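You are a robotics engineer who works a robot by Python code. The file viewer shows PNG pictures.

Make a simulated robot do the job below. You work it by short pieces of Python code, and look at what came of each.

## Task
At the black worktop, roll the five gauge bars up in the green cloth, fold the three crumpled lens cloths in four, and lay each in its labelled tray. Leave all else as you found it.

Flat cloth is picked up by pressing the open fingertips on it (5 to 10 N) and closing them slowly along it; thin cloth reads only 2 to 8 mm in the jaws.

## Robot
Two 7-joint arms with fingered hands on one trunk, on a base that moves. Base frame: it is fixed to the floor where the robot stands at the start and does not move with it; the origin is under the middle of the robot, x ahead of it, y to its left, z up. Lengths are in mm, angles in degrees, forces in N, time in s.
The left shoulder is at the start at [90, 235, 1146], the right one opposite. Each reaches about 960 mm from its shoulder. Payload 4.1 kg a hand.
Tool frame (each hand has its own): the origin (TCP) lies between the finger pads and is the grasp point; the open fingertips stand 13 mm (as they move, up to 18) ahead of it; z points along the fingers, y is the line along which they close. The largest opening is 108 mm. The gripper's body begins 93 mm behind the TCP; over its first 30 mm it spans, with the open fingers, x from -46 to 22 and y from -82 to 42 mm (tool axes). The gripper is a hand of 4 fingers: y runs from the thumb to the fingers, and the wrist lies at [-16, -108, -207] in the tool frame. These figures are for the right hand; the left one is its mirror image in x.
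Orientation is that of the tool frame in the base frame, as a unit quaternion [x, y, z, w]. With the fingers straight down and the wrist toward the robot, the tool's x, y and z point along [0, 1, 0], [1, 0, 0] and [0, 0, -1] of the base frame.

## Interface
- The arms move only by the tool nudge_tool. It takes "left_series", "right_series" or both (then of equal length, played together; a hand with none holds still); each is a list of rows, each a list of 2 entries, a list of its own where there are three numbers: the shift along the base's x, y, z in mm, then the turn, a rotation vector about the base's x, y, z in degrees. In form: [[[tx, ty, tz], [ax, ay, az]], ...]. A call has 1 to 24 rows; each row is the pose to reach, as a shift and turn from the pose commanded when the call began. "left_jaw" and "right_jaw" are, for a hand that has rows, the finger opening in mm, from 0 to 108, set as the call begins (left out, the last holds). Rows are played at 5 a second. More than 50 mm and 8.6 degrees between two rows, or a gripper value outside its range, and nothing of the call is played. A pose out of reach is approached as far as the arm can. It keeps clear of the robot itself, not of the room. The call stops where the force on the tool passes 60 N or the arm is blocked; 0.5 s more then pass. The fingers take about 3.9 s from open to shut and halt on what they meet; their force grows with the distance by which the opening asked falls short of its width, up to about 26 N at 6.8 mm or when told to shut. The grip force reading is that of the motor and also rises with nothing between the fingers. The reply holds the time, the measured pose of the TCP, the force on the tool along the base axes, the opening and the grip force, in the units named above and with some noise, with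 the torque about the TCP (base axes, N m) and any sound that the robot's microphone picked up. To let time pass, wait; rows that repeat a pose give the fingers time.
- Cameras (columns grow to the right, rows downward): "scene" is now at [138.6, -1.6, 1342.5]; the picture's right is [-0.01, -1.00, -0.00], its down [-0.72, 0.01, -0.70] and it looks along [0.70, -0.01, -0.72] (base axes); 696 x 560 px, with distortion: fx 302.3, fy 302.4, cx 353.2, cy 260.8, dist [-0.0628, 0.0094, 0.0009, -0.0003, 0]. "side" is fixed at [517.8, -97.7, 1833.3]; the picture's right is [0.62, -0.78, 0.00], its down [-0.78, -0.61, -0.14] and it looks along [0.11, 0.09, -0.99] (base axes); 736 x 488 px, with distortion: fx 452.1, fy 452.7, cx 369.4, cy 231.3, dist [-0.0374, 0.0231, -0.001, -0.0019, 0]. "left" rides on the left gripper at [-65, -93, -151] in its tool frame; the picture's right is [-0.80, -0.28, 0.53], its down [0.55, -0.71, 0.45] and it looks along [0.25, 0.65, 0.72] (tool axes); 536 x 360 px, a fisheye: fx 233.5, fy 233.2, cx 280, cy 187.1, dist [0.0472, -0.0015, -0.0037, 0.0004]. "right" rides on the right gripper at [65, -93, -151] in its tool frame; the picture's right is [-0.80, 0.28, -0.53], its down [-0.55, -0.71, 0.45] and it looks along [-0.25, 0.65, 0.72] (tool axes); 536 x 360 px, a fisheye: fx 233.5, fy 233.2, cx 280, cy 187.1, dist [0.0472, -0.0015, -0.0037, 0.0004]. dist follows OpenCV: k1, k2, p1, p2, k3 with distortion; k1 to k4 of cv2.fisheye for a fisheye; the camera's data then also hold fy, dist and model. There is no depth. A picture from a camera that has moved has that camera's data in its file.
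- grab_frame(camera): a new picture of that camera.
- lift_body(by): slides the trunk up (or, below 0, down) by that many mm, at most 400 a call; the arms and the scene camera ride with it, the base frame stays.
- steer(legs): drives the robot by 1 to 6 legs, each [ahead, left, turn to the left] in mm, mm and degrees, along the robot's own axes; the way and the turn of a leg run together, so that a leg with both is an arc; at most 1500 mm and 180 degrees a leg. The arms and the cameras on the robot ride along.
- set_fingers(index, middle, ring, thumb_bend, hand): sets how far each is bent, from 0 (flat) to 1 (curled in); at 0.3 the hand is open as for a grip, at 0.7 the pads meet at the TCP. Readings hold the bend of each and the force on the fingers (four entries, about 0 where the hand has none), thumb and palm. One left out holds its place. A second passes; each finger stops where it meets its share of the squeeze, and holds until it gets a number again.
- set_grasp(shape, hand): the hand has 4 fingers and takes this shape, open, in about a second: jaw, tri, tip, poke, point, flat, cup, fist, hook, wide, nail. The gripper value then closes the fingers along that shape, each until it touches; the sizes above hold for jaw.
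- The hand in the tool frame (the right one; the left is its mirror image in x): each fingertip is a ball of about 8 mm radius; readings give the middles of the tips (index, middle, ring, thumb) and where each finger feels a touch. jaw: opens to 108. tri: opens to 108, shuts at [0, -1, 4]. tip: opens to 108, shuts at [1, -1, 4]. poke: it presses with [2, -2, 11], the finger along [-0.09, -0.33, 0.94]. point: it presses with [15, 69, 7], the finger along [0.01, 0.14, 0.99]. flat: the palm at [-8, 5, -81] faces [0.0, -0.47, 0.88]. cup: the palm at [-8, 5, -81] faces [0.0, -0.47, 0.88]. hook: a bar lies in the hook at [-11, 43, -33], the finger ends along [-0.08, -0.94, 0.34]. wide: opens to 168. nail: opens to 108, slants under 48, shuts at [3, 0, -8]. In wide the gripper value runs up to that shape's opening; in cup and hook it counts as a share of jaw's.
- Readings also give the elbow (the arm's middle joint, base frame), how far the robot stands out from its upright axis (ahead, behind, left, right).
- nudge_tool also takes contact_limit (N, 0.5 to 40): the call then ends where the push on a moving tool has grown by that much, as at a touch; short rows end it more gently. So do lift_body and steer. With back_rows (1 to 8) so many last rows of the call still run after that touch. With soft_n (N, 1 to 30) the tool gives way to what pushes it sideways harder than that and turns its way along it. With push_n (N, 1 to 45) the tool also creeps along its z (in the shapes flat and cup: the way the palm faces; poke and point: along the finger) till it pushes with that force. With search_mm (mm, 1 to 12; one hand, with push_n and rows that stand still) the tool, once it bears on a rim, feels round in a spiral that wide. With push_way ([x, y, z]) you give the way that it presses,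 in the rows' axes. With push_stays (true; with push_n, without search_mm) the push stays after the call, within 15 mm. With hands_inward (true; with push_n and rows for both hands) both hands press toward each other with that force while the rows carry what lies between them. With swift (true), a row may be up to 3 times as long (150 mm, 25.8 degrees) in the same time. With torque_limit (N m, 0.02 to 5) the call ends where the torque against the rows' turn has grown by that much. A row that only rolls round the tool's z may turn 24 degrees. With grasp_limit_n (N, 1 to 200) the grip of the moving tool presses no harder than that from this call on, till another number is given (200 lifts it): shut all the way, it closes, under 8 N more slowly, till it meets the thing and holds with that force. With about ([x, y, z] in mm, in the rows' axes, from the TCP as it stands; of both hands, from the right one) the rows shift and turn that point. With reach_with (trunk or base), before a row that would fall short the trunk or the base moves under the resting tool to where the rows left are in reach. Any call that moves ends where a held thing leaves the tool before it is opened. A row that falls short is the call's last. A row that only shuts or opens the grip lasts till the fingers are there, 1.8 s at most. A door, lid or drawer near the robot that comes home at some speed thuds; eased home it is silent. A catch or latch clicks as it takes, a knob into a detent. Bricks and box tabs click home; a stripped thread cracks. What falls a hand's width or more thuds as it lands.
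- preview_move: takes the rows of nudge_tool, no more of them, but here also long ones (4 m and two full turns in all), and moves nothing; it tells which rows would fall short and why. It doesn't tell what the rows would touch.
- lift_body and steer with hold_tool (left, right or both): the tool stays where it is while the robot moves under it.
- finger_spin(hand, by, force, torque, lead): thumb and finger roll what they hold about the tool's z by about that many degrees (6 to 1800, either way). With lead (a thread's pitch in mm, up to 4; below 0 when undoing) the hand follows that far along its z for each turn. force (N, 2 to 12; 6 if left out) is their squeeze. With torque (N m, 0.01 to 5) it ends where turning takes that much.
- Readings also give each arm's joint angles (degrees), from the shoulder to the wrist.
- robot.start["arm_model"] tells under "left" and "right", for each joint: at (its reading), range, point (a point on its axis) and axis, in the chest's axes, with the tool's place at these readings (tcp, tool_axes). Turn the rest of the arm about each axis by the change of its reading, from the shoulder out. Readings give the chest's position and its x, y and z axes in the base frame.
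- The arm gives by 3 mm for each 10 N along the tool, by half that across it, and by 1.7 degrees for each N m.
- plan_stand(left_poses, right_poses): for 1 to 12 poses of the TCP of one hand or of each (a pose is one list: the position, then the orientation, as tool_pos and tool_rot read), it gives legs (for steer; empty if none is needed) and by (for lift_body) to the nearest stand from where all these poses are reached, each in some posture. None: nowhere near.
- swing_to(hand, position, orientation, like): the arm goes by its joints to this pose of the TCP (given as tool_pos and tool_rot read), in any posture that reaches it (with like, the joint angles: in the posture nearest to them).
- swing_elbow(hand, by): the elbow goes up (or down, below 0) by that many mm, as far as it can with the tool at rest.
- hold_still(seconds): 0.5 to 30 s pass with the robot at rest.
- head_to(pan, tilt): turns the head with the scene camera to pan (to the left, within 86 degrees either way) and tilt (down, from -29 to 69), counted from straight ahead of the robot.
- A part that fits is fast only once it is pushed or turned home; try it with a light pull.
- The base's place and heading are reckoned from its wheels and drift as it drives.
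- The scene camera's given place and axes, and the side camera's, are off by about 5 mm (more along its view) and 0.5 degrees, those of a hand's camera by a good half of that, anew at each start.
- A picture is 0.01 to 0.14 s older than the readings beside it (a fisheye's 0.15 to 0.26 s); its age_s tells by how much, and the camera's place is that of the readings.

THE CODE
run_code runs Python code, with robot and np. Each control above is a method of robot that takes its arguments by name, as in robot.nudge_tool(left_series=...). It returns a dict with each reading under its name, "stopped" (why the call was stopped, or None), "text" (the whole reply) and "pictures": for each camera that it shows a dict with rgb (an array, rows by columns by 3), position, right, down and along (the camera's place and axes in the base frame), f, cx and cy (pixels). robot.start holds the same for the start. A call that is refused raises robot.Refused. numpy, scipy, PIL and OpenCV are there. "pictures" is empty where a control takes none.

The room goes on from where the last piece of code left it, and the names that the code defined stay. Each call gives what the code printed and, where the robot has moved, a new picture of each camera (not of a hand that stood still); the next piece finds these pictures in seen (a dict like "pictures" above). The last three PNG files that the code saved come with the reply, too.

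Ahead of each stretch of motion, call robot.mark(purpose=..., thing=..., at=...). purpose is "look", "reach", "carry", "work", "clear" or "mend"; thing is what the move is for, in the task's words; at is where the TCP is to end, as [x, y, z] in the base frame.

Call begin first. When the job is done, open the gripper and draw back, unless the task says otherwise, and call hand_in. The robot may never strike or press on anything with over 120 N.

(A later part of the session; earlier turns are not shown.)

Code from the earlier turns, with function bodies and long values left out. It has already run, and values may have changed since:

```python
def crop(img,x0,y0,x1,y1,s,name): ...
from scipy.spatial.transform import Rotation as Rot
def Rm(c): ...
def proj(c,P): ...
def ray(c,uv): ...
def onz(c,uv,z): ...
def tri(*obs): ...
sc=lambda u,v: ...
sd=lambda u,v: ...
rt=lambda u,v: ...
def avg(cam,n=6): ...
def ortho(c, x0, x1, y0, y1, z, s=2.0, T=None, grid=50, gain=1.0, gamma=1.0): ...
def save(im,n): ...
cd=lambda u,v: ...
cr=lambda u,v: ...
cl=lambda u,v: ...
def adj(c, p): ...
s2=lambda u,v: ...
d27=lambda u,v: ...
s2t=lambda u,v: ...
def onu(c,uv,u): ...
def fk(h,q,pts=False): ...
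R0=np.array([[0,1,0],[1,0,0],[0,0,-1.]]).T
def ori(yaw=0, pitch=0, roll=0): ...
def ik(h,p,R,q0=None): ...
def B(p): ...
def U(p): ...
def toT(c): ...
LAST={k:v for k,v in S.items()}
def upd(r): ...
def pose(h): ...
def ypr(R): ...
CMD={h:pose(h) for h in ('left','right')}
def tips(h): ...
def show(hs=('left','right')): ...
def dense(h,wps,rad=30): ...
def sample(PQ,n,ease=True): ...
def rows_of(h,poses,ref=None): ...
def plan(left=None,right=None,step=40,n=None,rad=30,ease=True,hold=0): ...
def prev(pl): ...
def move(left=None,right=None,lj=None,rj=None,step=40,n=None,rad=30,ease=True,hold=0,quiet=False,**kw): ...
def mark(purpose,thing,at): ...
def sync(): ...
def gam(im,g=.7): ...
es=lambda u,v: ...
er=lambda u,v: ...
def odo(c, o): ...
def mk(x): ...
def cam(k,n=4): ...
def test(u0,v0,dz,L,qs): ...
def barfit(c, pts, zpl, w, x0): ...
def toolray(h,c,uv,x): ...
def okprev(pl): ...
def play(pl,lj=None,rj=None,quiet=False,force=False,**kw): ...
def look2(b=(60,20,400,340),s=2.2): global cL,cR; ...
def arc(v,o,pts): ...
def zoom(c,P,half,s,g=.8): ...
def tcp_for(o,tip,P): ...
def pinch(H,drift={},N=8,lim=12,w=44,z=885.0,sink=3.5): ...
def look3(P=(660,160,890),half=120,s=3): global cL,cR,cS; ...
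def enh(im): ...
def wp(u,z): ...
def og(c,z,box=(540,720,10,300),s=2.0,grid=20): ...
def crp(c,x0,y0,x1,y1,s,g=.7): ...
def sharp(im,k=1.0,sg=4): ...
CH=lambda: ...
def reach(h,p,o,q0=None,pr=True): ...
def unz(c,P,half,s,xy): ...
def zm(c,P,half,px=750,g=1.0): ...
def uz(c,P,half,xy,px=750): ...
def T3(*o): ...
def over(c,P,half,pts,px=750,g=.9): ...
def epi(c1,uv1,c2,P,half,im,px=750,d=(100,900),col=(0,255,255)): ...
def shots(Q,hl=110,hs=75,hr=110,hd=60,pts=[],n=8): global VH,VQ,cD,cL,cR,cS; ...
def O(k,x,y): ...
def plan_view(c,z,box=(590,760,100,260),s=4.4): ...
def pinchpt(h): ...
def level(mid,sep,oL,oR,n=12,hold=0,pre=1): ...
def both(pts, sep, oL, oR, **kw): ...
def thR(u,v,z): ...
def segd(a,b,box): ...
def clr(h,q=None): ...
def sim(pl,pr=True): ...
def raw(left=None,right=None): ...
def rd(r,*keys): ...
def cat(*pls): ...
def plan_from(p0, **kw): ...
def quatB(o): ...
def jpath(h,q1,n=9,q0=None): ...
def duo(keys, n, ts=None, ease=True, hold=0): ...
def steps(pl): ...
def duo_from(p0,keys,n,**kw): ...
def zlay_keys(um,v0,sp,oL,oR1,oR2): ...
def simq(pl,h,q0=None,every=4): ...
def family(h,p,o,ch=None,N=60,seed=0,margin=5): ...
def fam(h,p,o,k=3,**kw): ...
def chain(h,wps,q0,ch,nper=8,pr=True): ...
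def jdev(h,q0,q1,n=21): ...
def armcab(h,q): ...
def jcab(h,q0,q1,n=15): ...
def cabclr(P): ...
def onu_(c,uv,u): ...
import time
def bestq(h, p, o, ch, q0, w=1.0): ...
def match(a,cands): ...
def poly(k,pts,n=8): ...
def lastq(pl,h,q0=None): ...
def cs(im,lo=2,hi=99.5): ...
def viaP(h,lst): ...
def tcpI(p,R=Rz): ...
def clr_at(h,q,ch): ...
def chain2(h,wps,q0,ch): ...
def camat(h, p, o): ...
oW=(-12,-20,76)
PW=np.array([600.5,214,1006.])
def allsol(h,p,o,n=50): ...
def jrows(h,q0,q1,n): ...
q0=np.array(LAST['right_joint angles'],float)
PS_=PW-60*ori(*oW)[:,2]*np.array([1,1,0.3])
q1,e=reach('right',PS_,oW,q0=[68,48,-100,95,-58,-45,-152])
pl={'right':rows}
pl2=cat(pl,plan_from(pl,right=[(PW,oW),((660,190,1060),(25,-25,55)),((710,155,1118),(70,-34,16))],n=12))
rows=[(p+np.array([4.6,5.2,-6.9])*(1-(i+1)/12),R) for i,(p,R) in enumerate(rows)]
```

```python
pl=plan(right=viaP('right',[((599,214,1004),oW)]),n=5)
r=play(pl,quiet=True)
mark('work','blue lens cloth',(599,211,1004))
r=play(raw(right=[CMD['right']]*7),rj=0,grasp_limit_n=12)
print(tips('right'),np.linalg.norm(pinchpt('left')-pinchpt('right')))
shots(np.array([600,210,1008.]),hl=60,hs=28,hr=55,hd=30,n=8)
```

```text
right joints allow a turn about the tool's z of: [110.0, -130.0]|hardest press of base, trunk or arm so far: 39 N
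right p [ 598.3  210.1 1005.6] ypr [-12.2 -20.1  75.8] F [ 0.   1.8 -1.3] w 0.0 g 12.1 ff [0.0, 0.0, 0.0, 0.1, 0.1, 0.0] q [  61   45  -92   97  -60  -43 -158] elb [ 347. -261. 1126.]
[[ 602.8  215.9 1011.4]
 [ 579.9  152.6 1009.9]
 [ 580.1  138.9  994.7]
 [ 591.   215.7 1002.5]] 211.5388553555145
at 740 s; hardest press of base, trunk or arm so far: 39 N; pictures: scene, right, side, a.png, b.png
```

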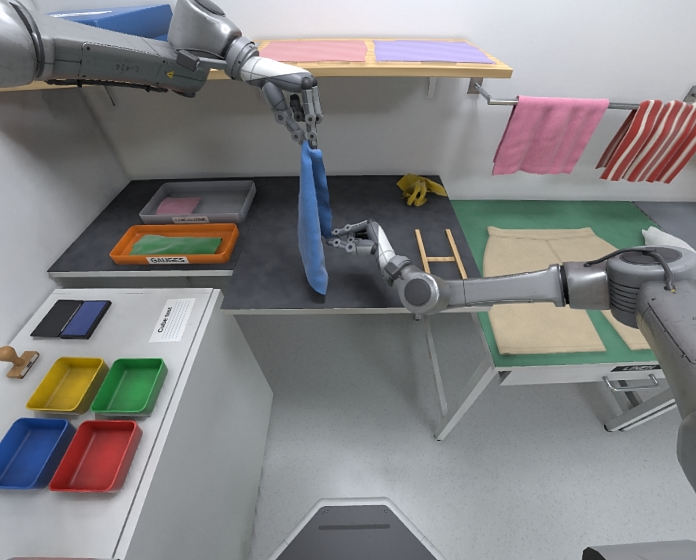

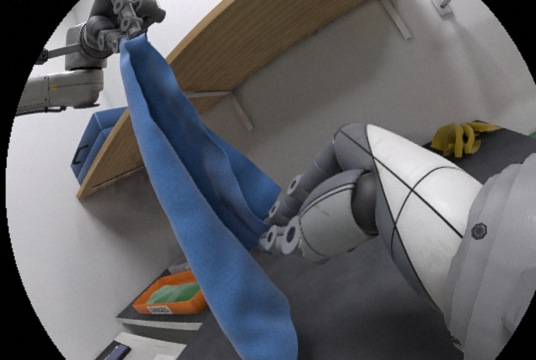

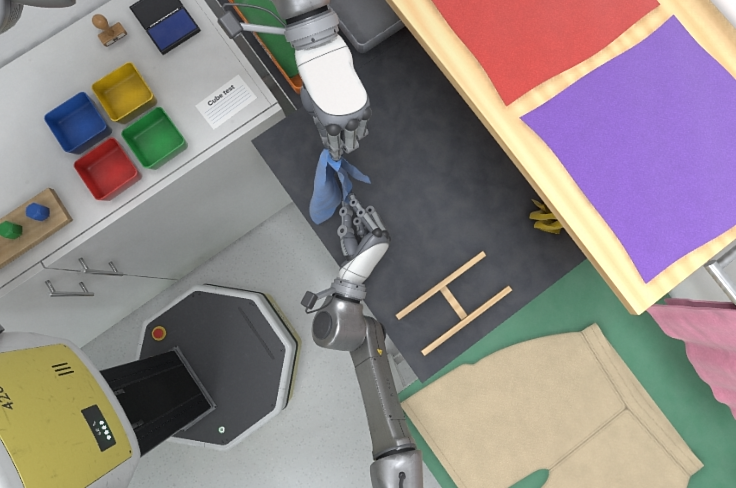

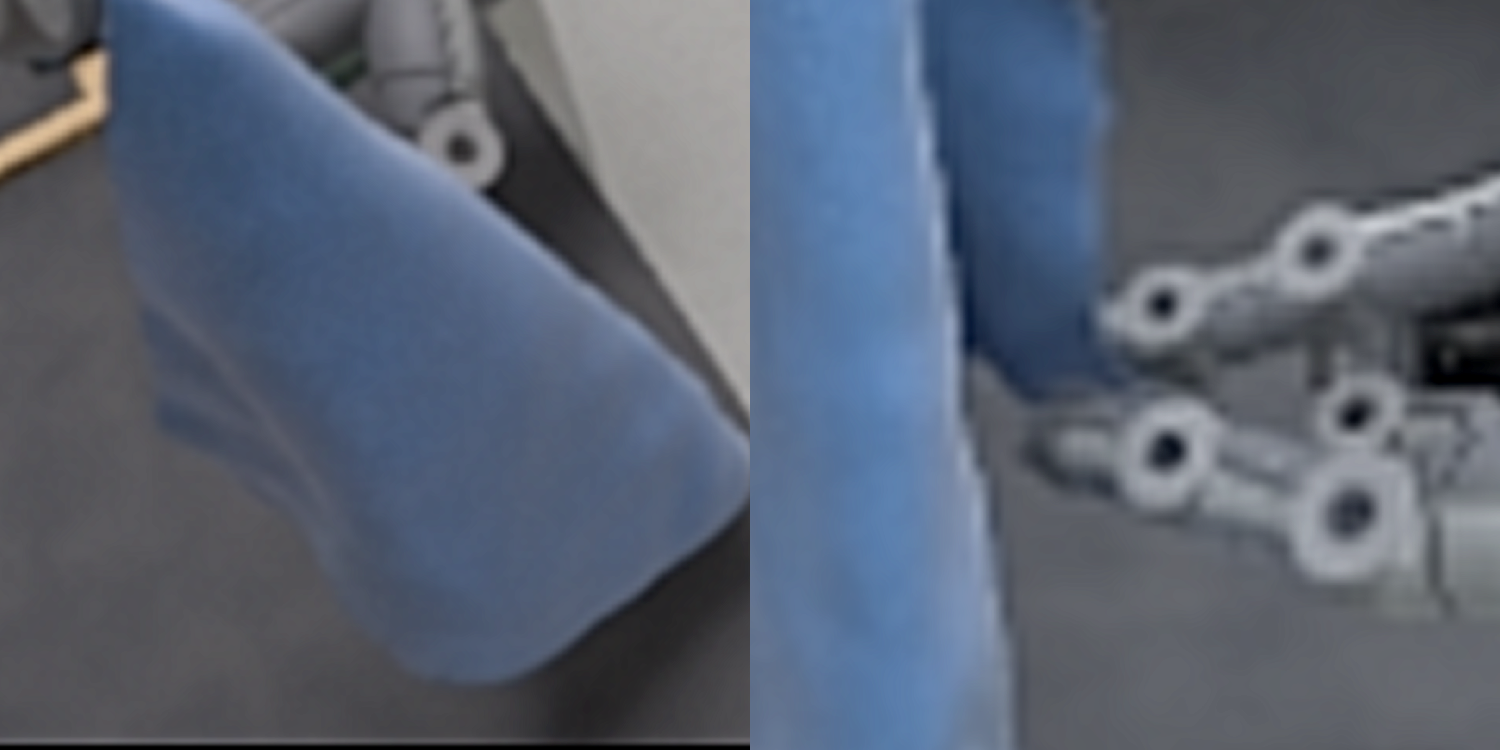

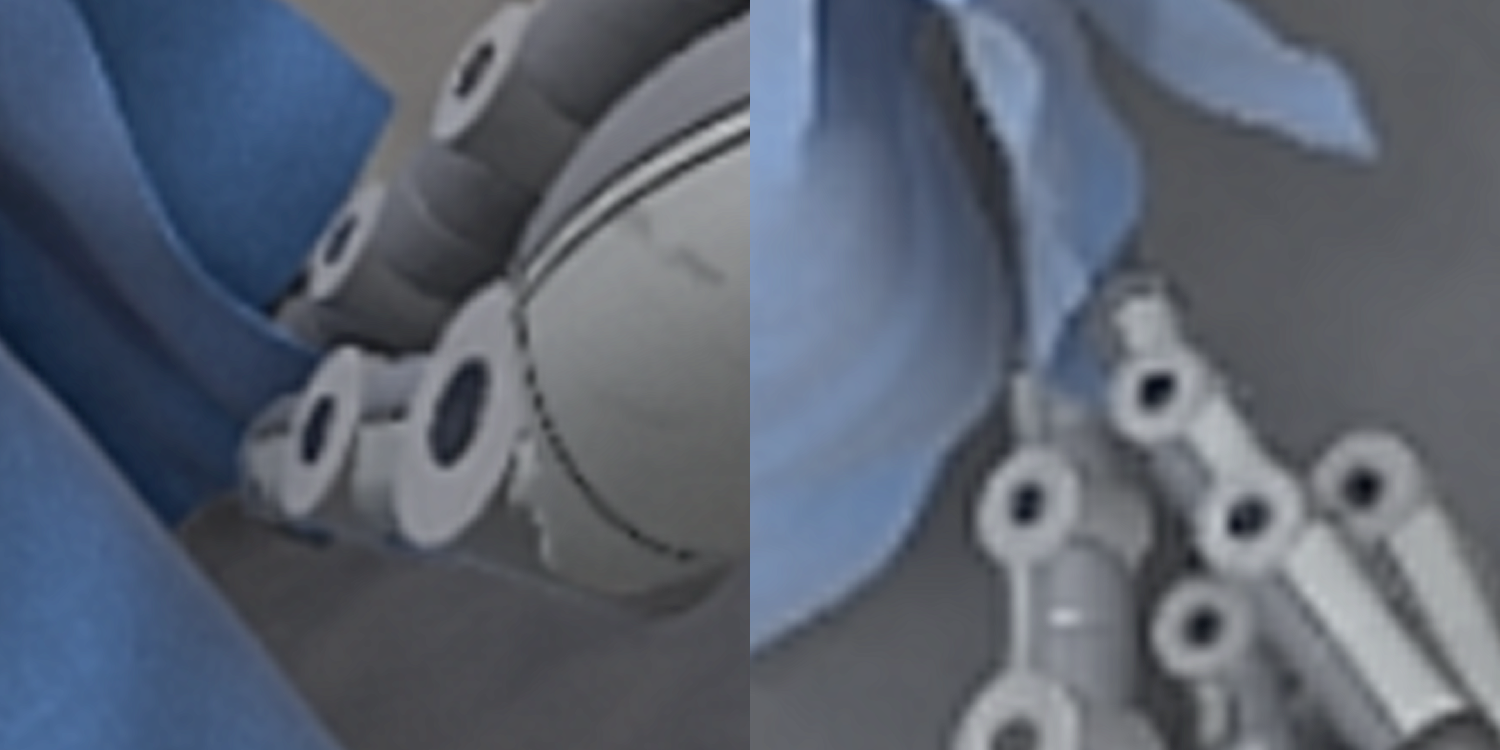

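```python
pl=duo([((603,180,1120),58,200,(-88,-12,2),(34,-30,48)),((595,155,1116),90,210,(-98,-4,38),(70,-34,16))],20,ts=[.6,1])
sim(pl); print(lastq(pl,'left'),okprev(pl)); steps(pl)
for a,b in list(zip(pl['left'],pl['right']))[::2]: print(a[0].round(),b[0].round())
```

```text
left min shelf clearance of arm axis 133 ik err 0 end q [ 120   55 -128  126  -18  -13   83] elbow [ 318.  562. 1468.] lowest elbow 1422
right min shelf clearance of arm axis 93 ik err 0 end q [ 104   35 -121   48 -146  -60  -86] elbow [ 404. -131. 1356.] lowest elbow 1138
(array([ 120.,   55., -128.,  126.,  -18.,  -13.,   83.]), 446, 0, array([ 318.,  562., 1468.])) True
left max step 19 deg 5.3
right max step 24 deg 4.7
[ 594.  245. 1217.] [ 607.  199. 1009.]
[ 573.  257. 1207.] [ 631.  173. 1024.]
[ 547.  266. 1184.] [ 658.  148. 1053.]
[ 530.  262. 1154.] [ 676.  135. 1087.]
[ 522.  250. 1133.] [ 685.  130. 1111.]
[ 519.  237. 1125.] [ 688.  126. 1122.]
[ 515.  224. 1124.] [ 691.  123. 1123.]
[ 506.  207. 1123.] [ 695.  127. 1123.]
[ 497.  186. 1122.] [ 699.  136. 1122.]
[ 490.  164. 1120.] [ 701.  148. 1120.]
at 740 s; hardest press of base, trunk or arm so far: 39 N; pictures: scene, side
```

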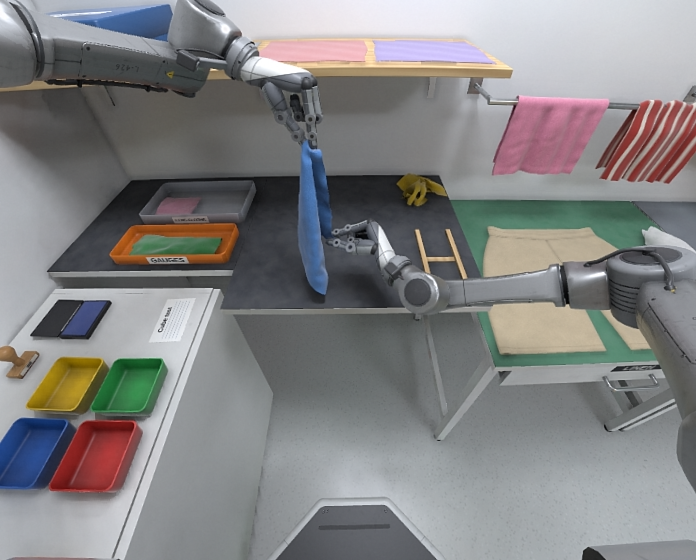

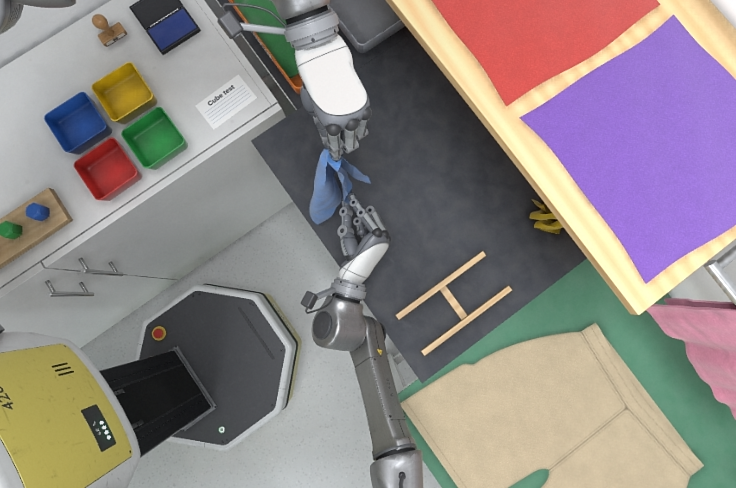

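```python
mark('work','blue lens cloth',(701,148,1120))
pl=duo([((603,180,1122),58,200,(-88,-12,2),(34,-30,48)),((595,155,1118),90,212,(-98,-4,38),(70,-34,16))],20,ts=[.6,1])
r=play(pl)
time.sleep(3)
shots(np.array([595,155,1020.]),hl=170,hs=110,hr=170,hd=110,n=8)
```

```text
left joints allow a turn about the tool's z of: [170.0, -120.0]|right joints allow a turn about the tool's z of: [70.0, -30.0]|hardest press of base, trunk or arm so far: 39 N
left p [ 486.   154.9 1122.3] ypr [-98.1  -3.8  38.1] F [-0.5  3.3  1.5] w 0.0 g 12.2 ff [0.0, 0.0, 0.1, 0.0, 0.0, 0.1] q [ 122   55 -128  126  -20  -13   85] elb [ 311.  559. 1476.]
right p [ 701.3  153.9 1122.3] ypr [ 69.9 -34.   16.2] F [ 1.4  1.7 -1.1] w 0.0 g 12.4 ff [0.1, 0.0, 0.1, 0.0, 0.0, 0.1] q [ 104   37 -120   51 -148  -58  -86] elb [ 401. -138. 1363.]
at 746 s; hardest press of base, trunk or arm so far: 39 N; pictures: scene, right, left, side, a.png, b.png
```

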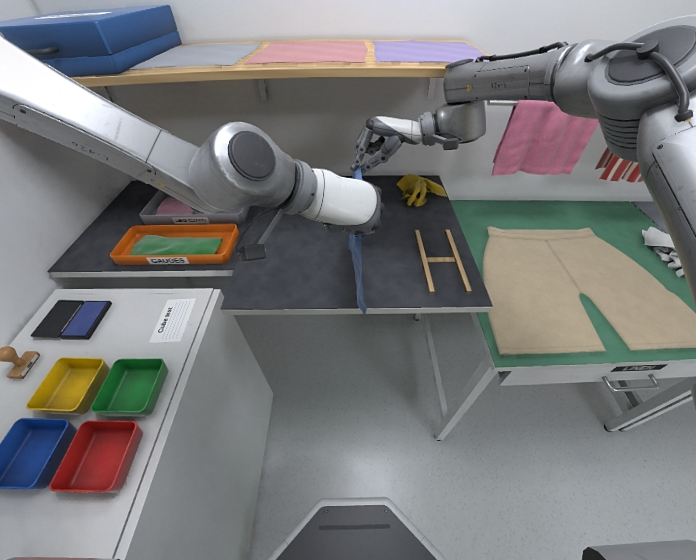

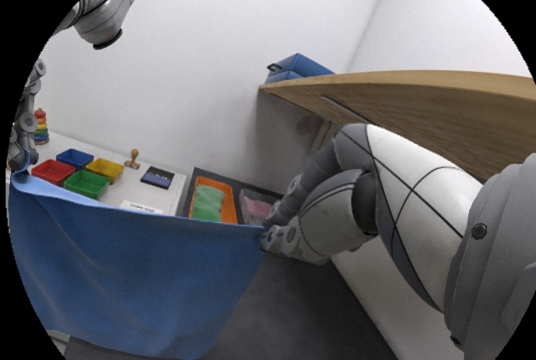

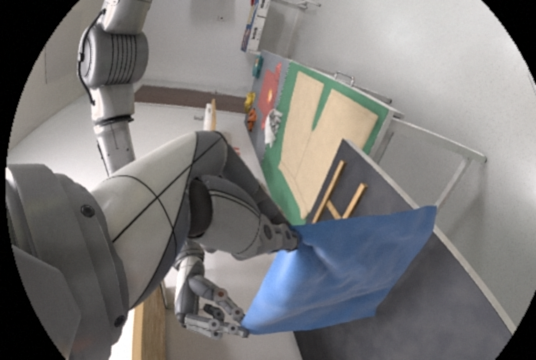

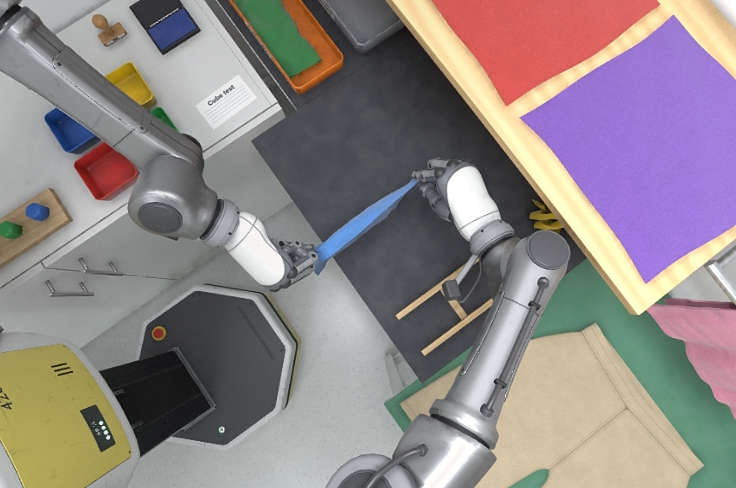

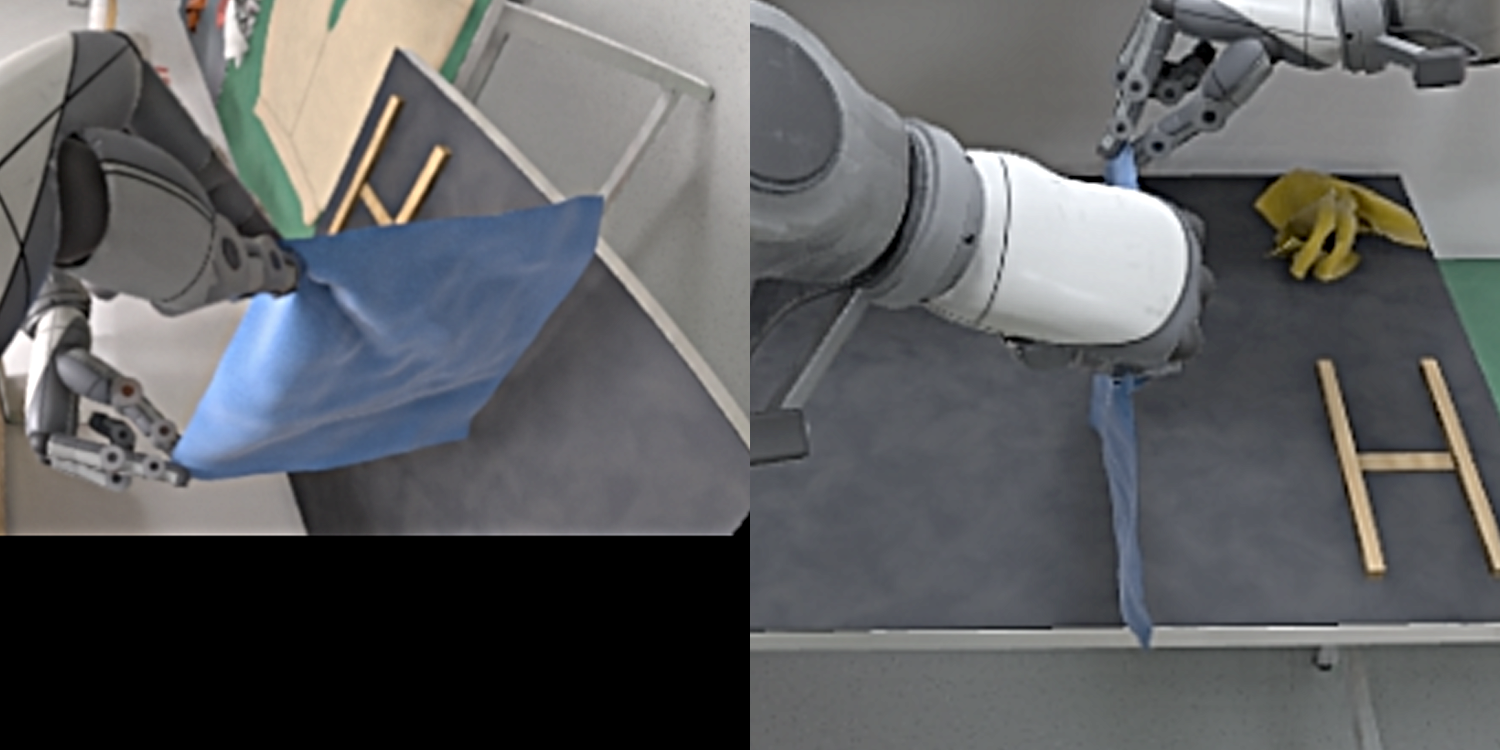

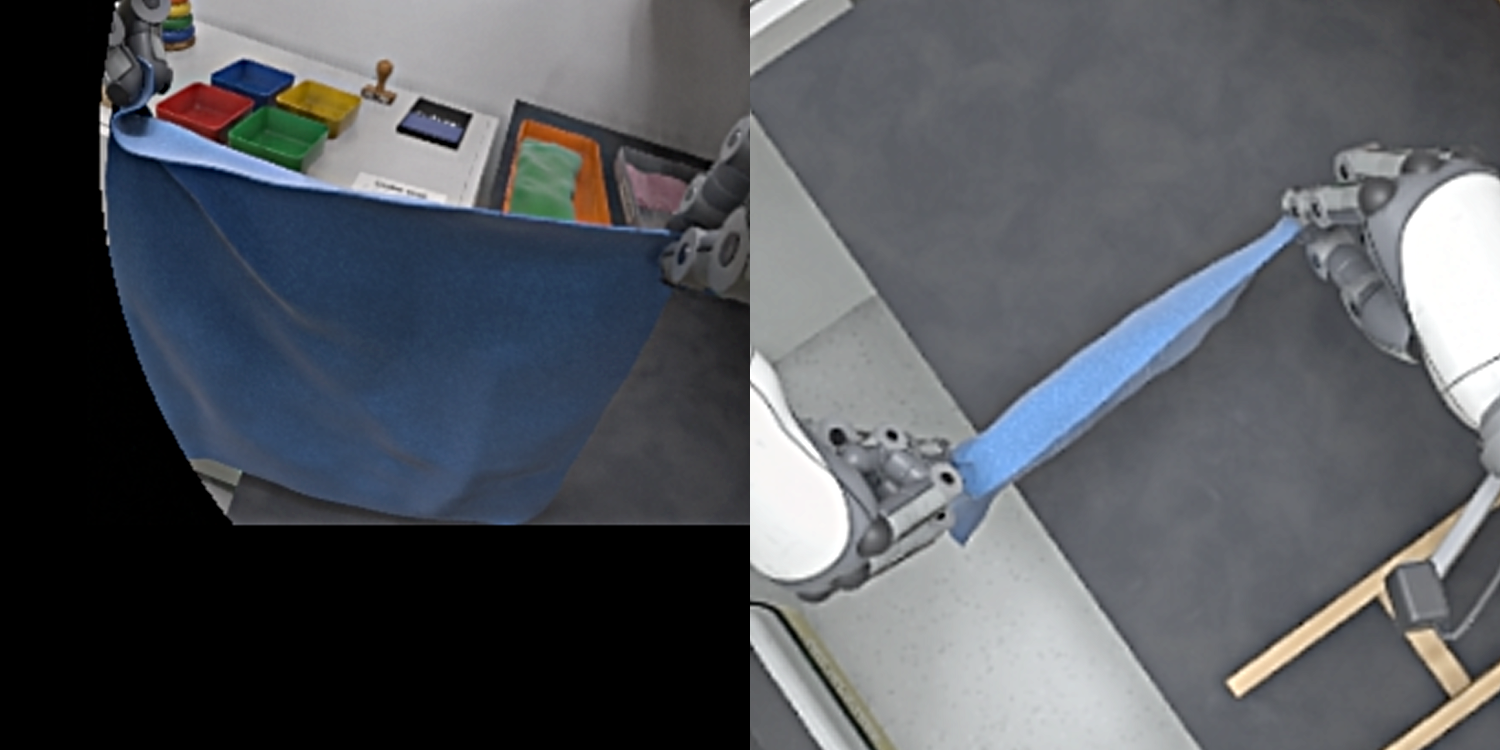

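```python
NB=T3(O('L',602,198),O('S',1150,648),O('D',962,545))
FB=T3(O('L',468,438),O('S',1092,428))
print(pinchpt('left'),pinchpt('right'))
shots(pinchpt('left')+[25,0,-12],hl=55,hs=25,hr=45,hd=40,n=16)
```

```text
[465.3 142.3 907.5] [0.9 0.7 0.8]
[702.5 178.2 876.6] [2.5 2.5]
[ 489.  155. 1118.] [ 701.  155. 1118.]
at 746 s; hardest press of base, trunk or arm so far: 39 N; pictures: a.png, b.png
```

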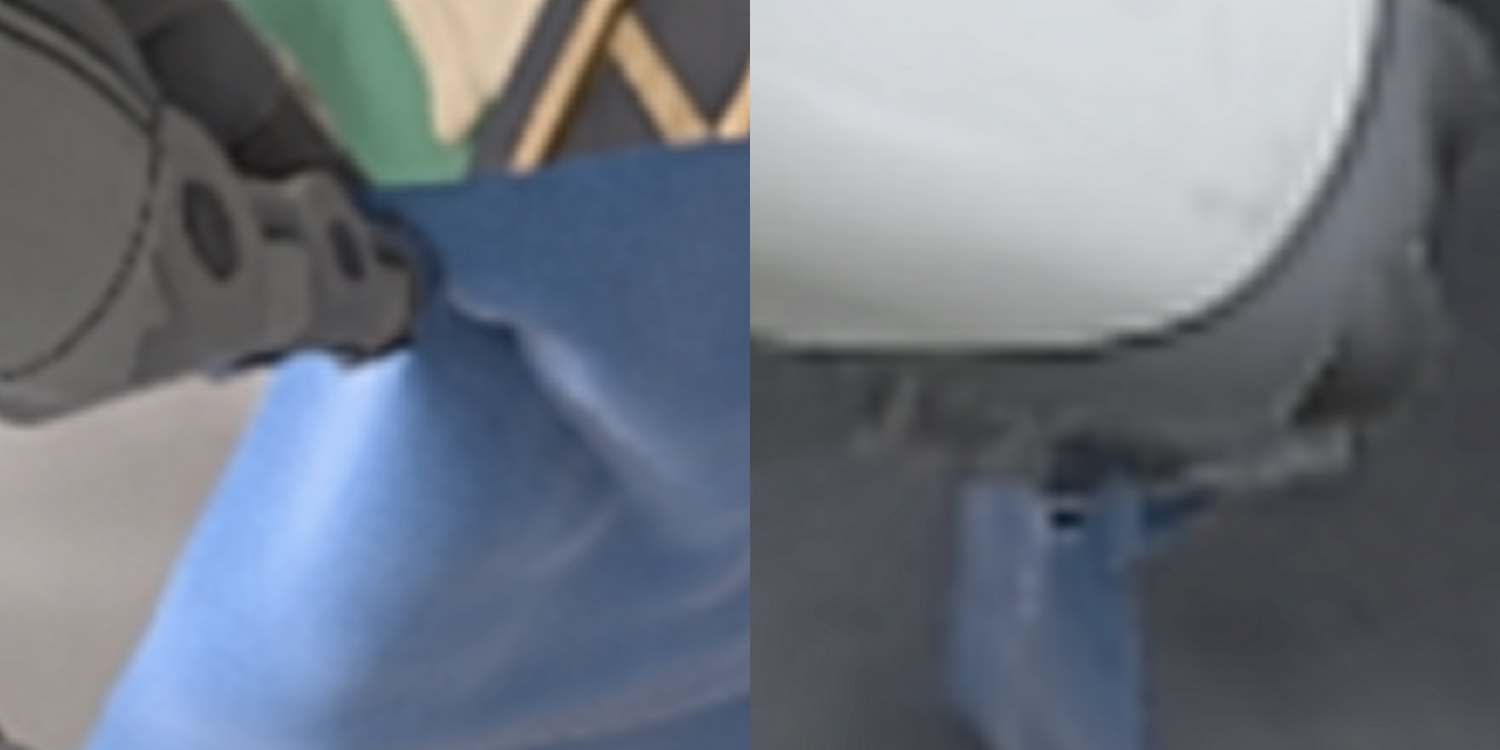

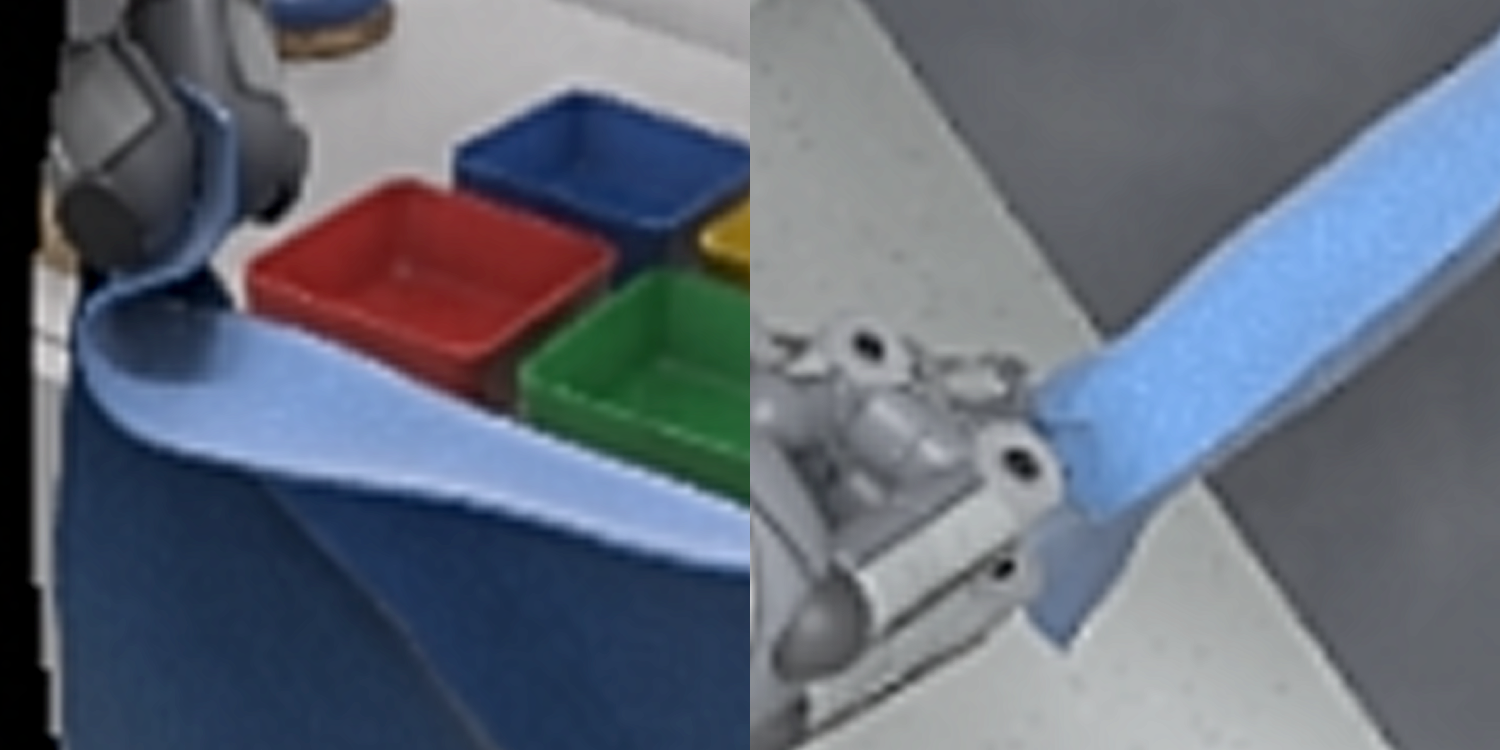

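```python
pl=duo([((595,155,1118),90,220,(-98,-4,46),(70,-34,16))],5)
sim(pl)
r=play(pl)
time.sleep(1)
shots(pinchpt('left')+[25,0,-12],hl=55,hs=25,hr=45,hd=40,n=8)
```

```text
left min shelf clearance of arm axis 327 ik err 0 end q [ 121   54 -130  130  -23  -25   83] elbow [ 320.  555. 1472.] lowest elbow 1472
right min shelf clearance of arm axis 88 ik err 0 end q [ 103   35 -119   47 -149  -60  -84] elbow [ 405. -130. 1352.] lowest elbow 1352
left joints allow a turn about the tool's z of: [140.0, -90.0]|right joints allow a turn about the tool's z of: [70.0, -20.0]|hardest press of base, trunk or arm so far: 39 N
left p [ 481.3  154.3 1121.4] ypr [-98.1  -3.8  45.7] F [0.3 0.7 1.6] w 0.0 g 11.7 ff [0.0, 0.0, 0.0, 0.1, 0.0, 0.0] q [ 122   54 -130  130  -23  -24   83] elb [ 314.  555. 1475.]
right p [ 705.   153.6 1121.6] ypr [ 69.8 -34.   16.3] F [-1.3  1.5 -1.6] w 0.0 g 12.0 ff [0.0, 0.0, 0.1, 0.0, 0.1, 0.1] q [ 104   37 -119   50 -148  -59  -85] elb [ 402. -136. 1359.]
at 748 s; hardest press of base, trunk or arm so far: 39 N; pictures: scene, right, left, side, a.png, b.png
```

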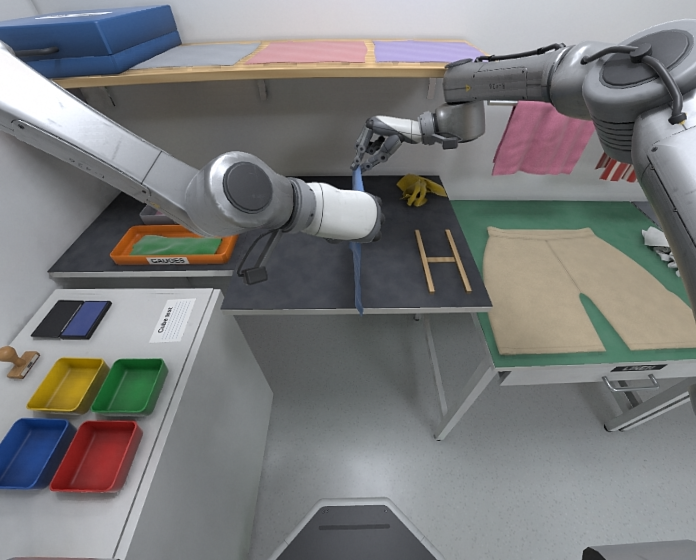

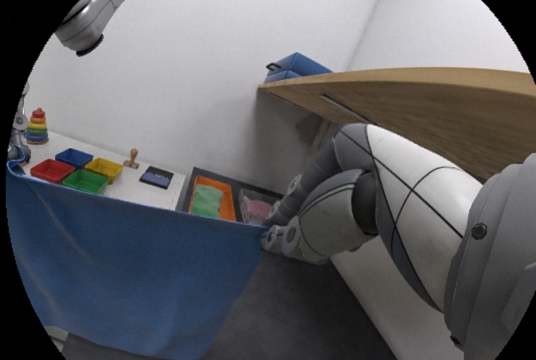

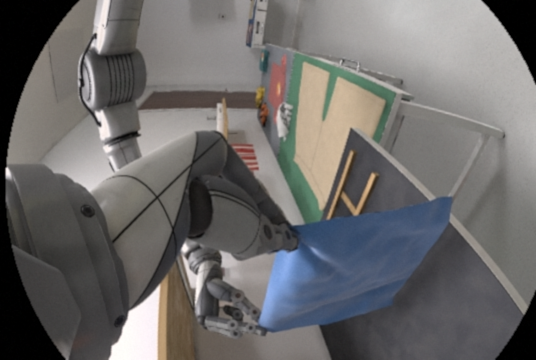

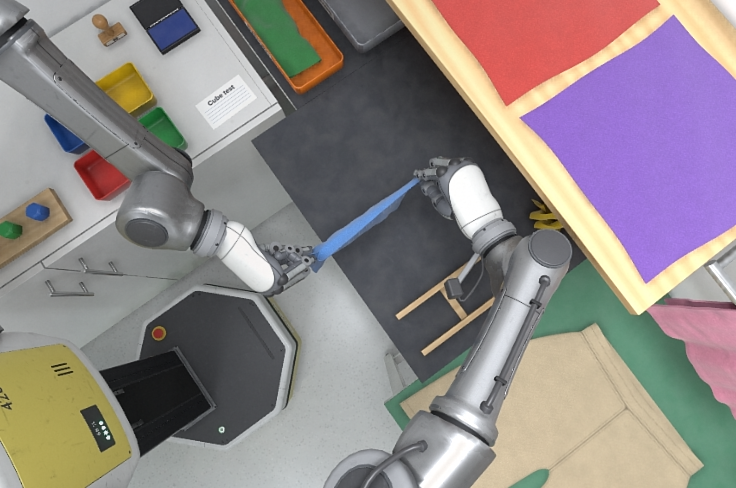

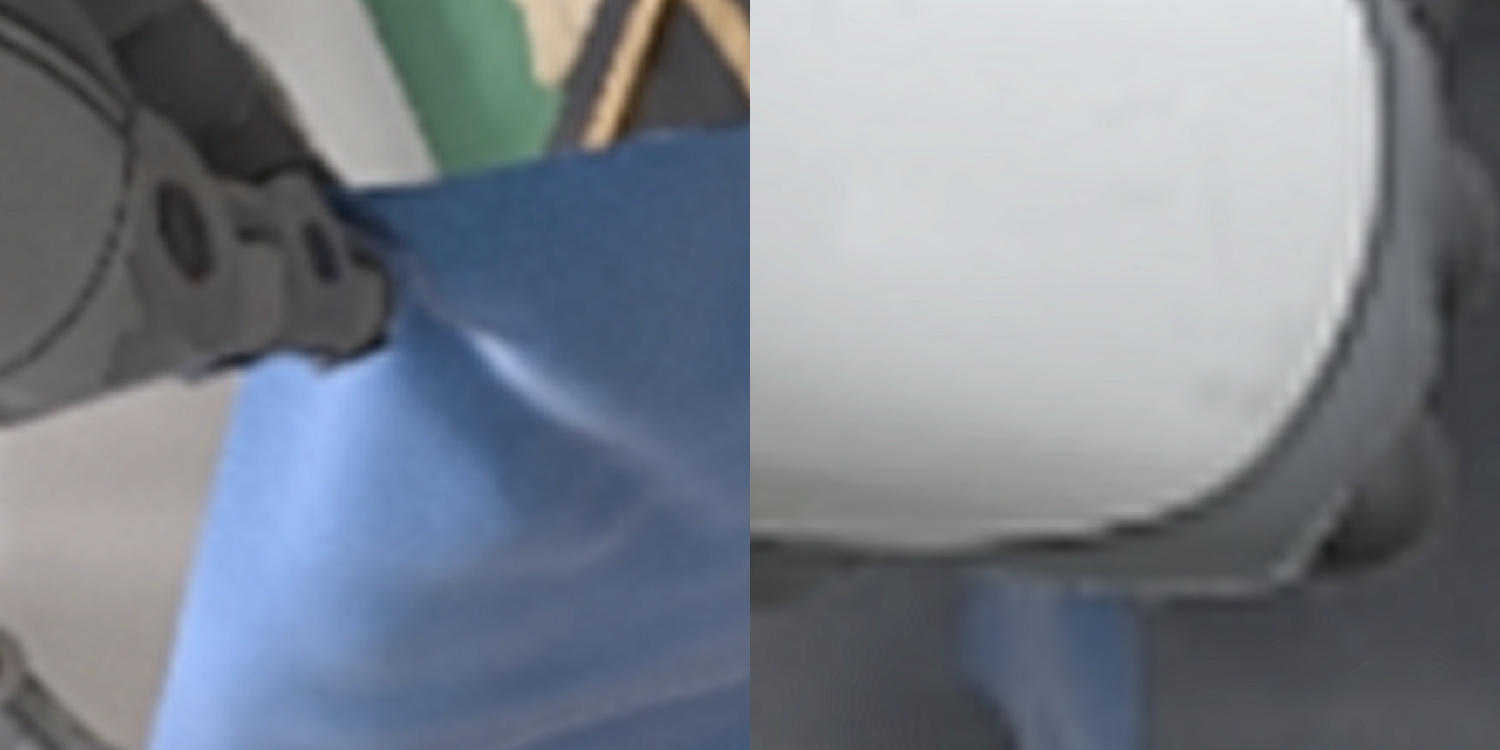

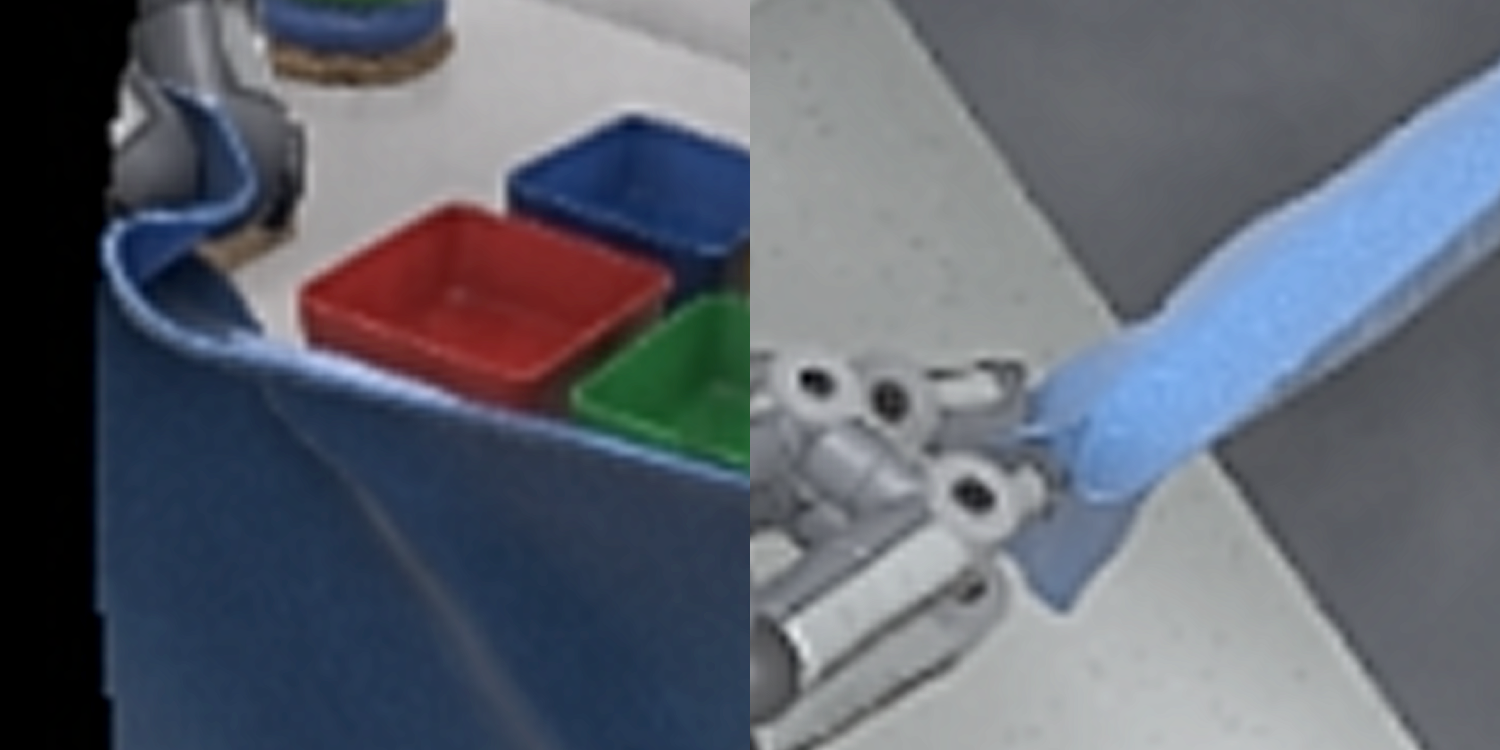

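```python
pl=duo([((592,155,1118),90,227,(-98,-4,47),(70,-34,16))],4)
r=play(pl)
time.sleep(1)
shots(pinchpt('left')+[25,0,-12],hl=55,hs=25,hr=45,hd=40,n=8)
```

```text
left joints allow a turn about the tool's z of: [140.0, -90.0]|right joints allow a turn about the tool's z of: [70.0, -20.0]|hardest press of base, trunk or arm so far: 39 N
left p [ 476.   154.9 1121.4] ypr [-98.1  -4.   47.1] F [0.8 2.1 1.9] w 0.0 g 12.3 ff [0.0, 0.0, 0.0, 0.0, 0.0, 0.0] q [ 122   54 -131  132  -23  -27   82] elb [ 314.  555. 1475.]
right p [ 705.7  153.6 1121.4] ypr [ 69.8 -34.   16.3] F [-2.2  1.5 -1.3] w 0.0 g 11.9 ff [0.0, 0.0, 0.1, 0.0, 0.0, 0.0] q [ 104   36 -119   49 -148  -59  -85] elb [ 403. -136. 1359.]
at 749 s; hardest press of base, trunk or arm so far: 39 N; pictures: scene, left, side, a.png, b.png
```

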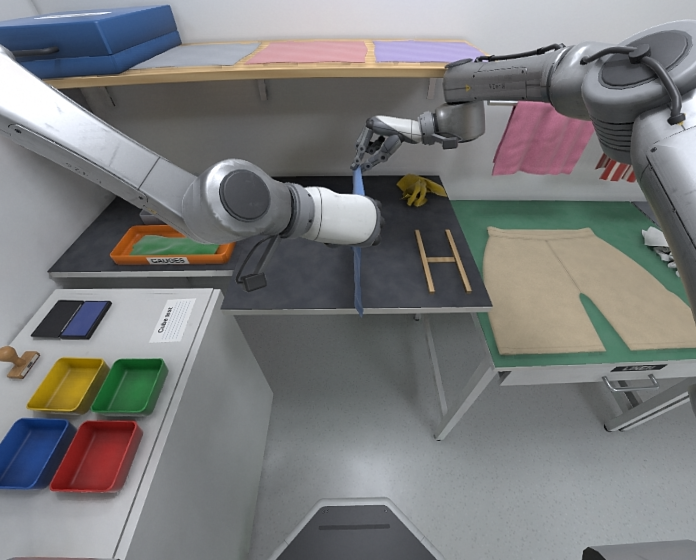

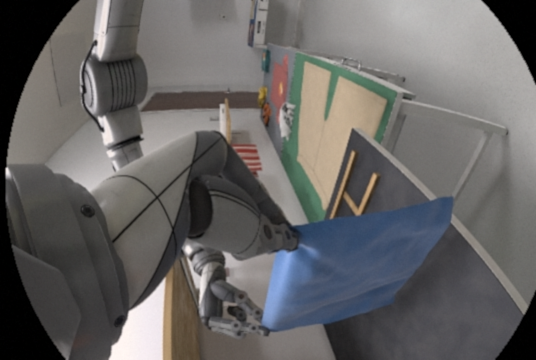

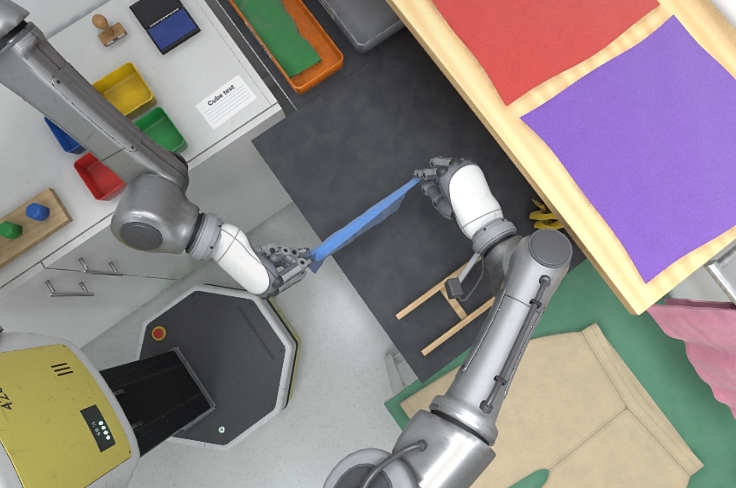

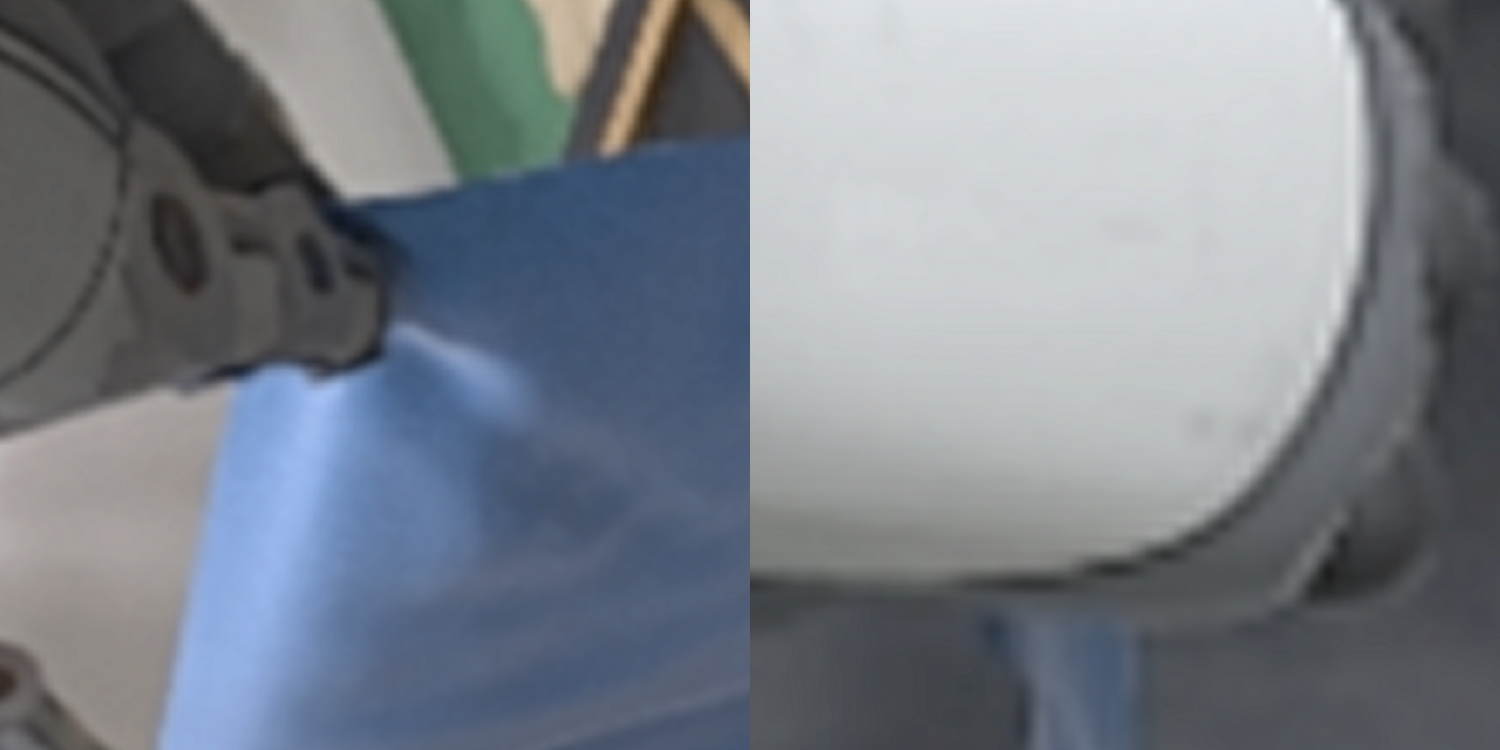

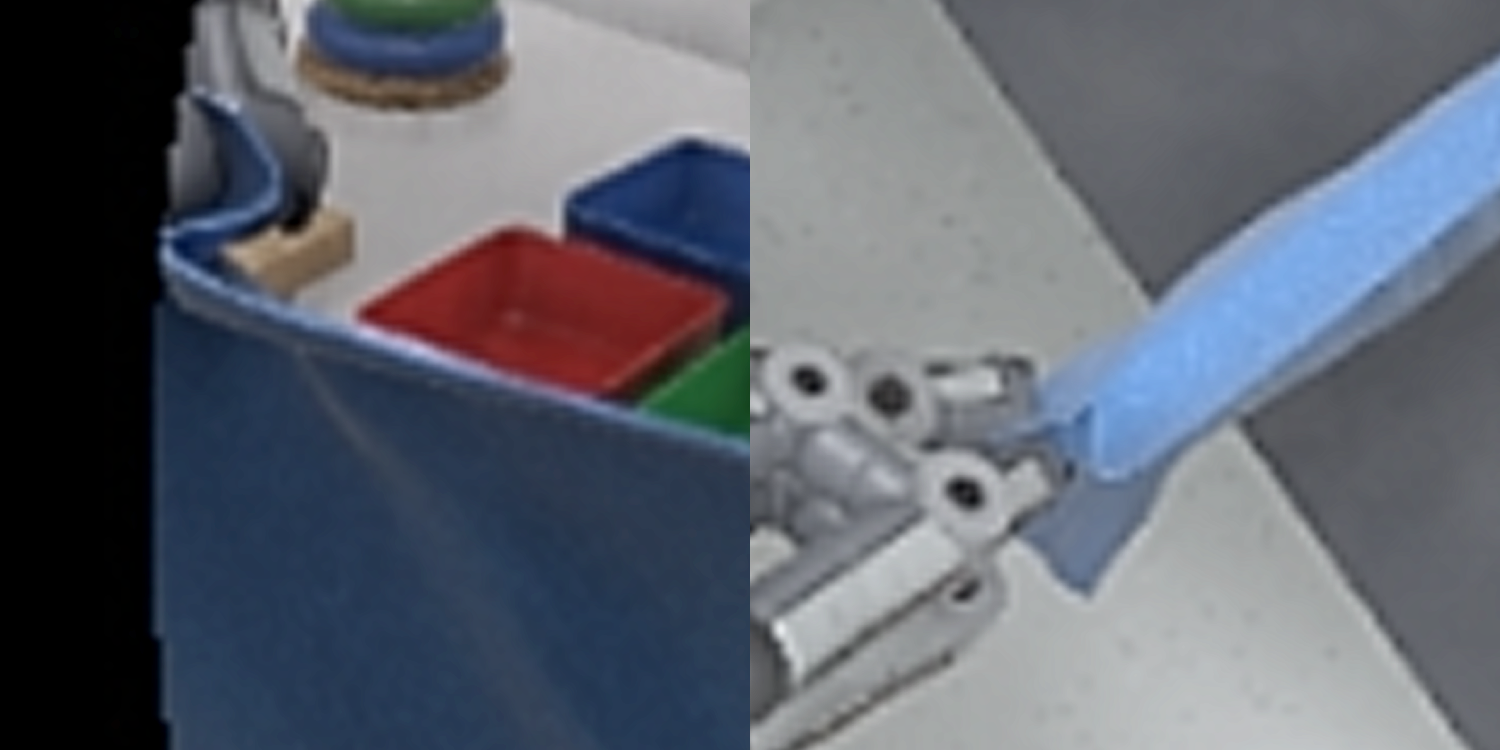

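```python
shots(np.array([585,160,900.]),hl=80,hs=60,hr=130,hd=70,n=16)
```

```text
at 749 s; hardest press of base, trunk or arm so far: 39 N; pictures: a.png, b.png
```

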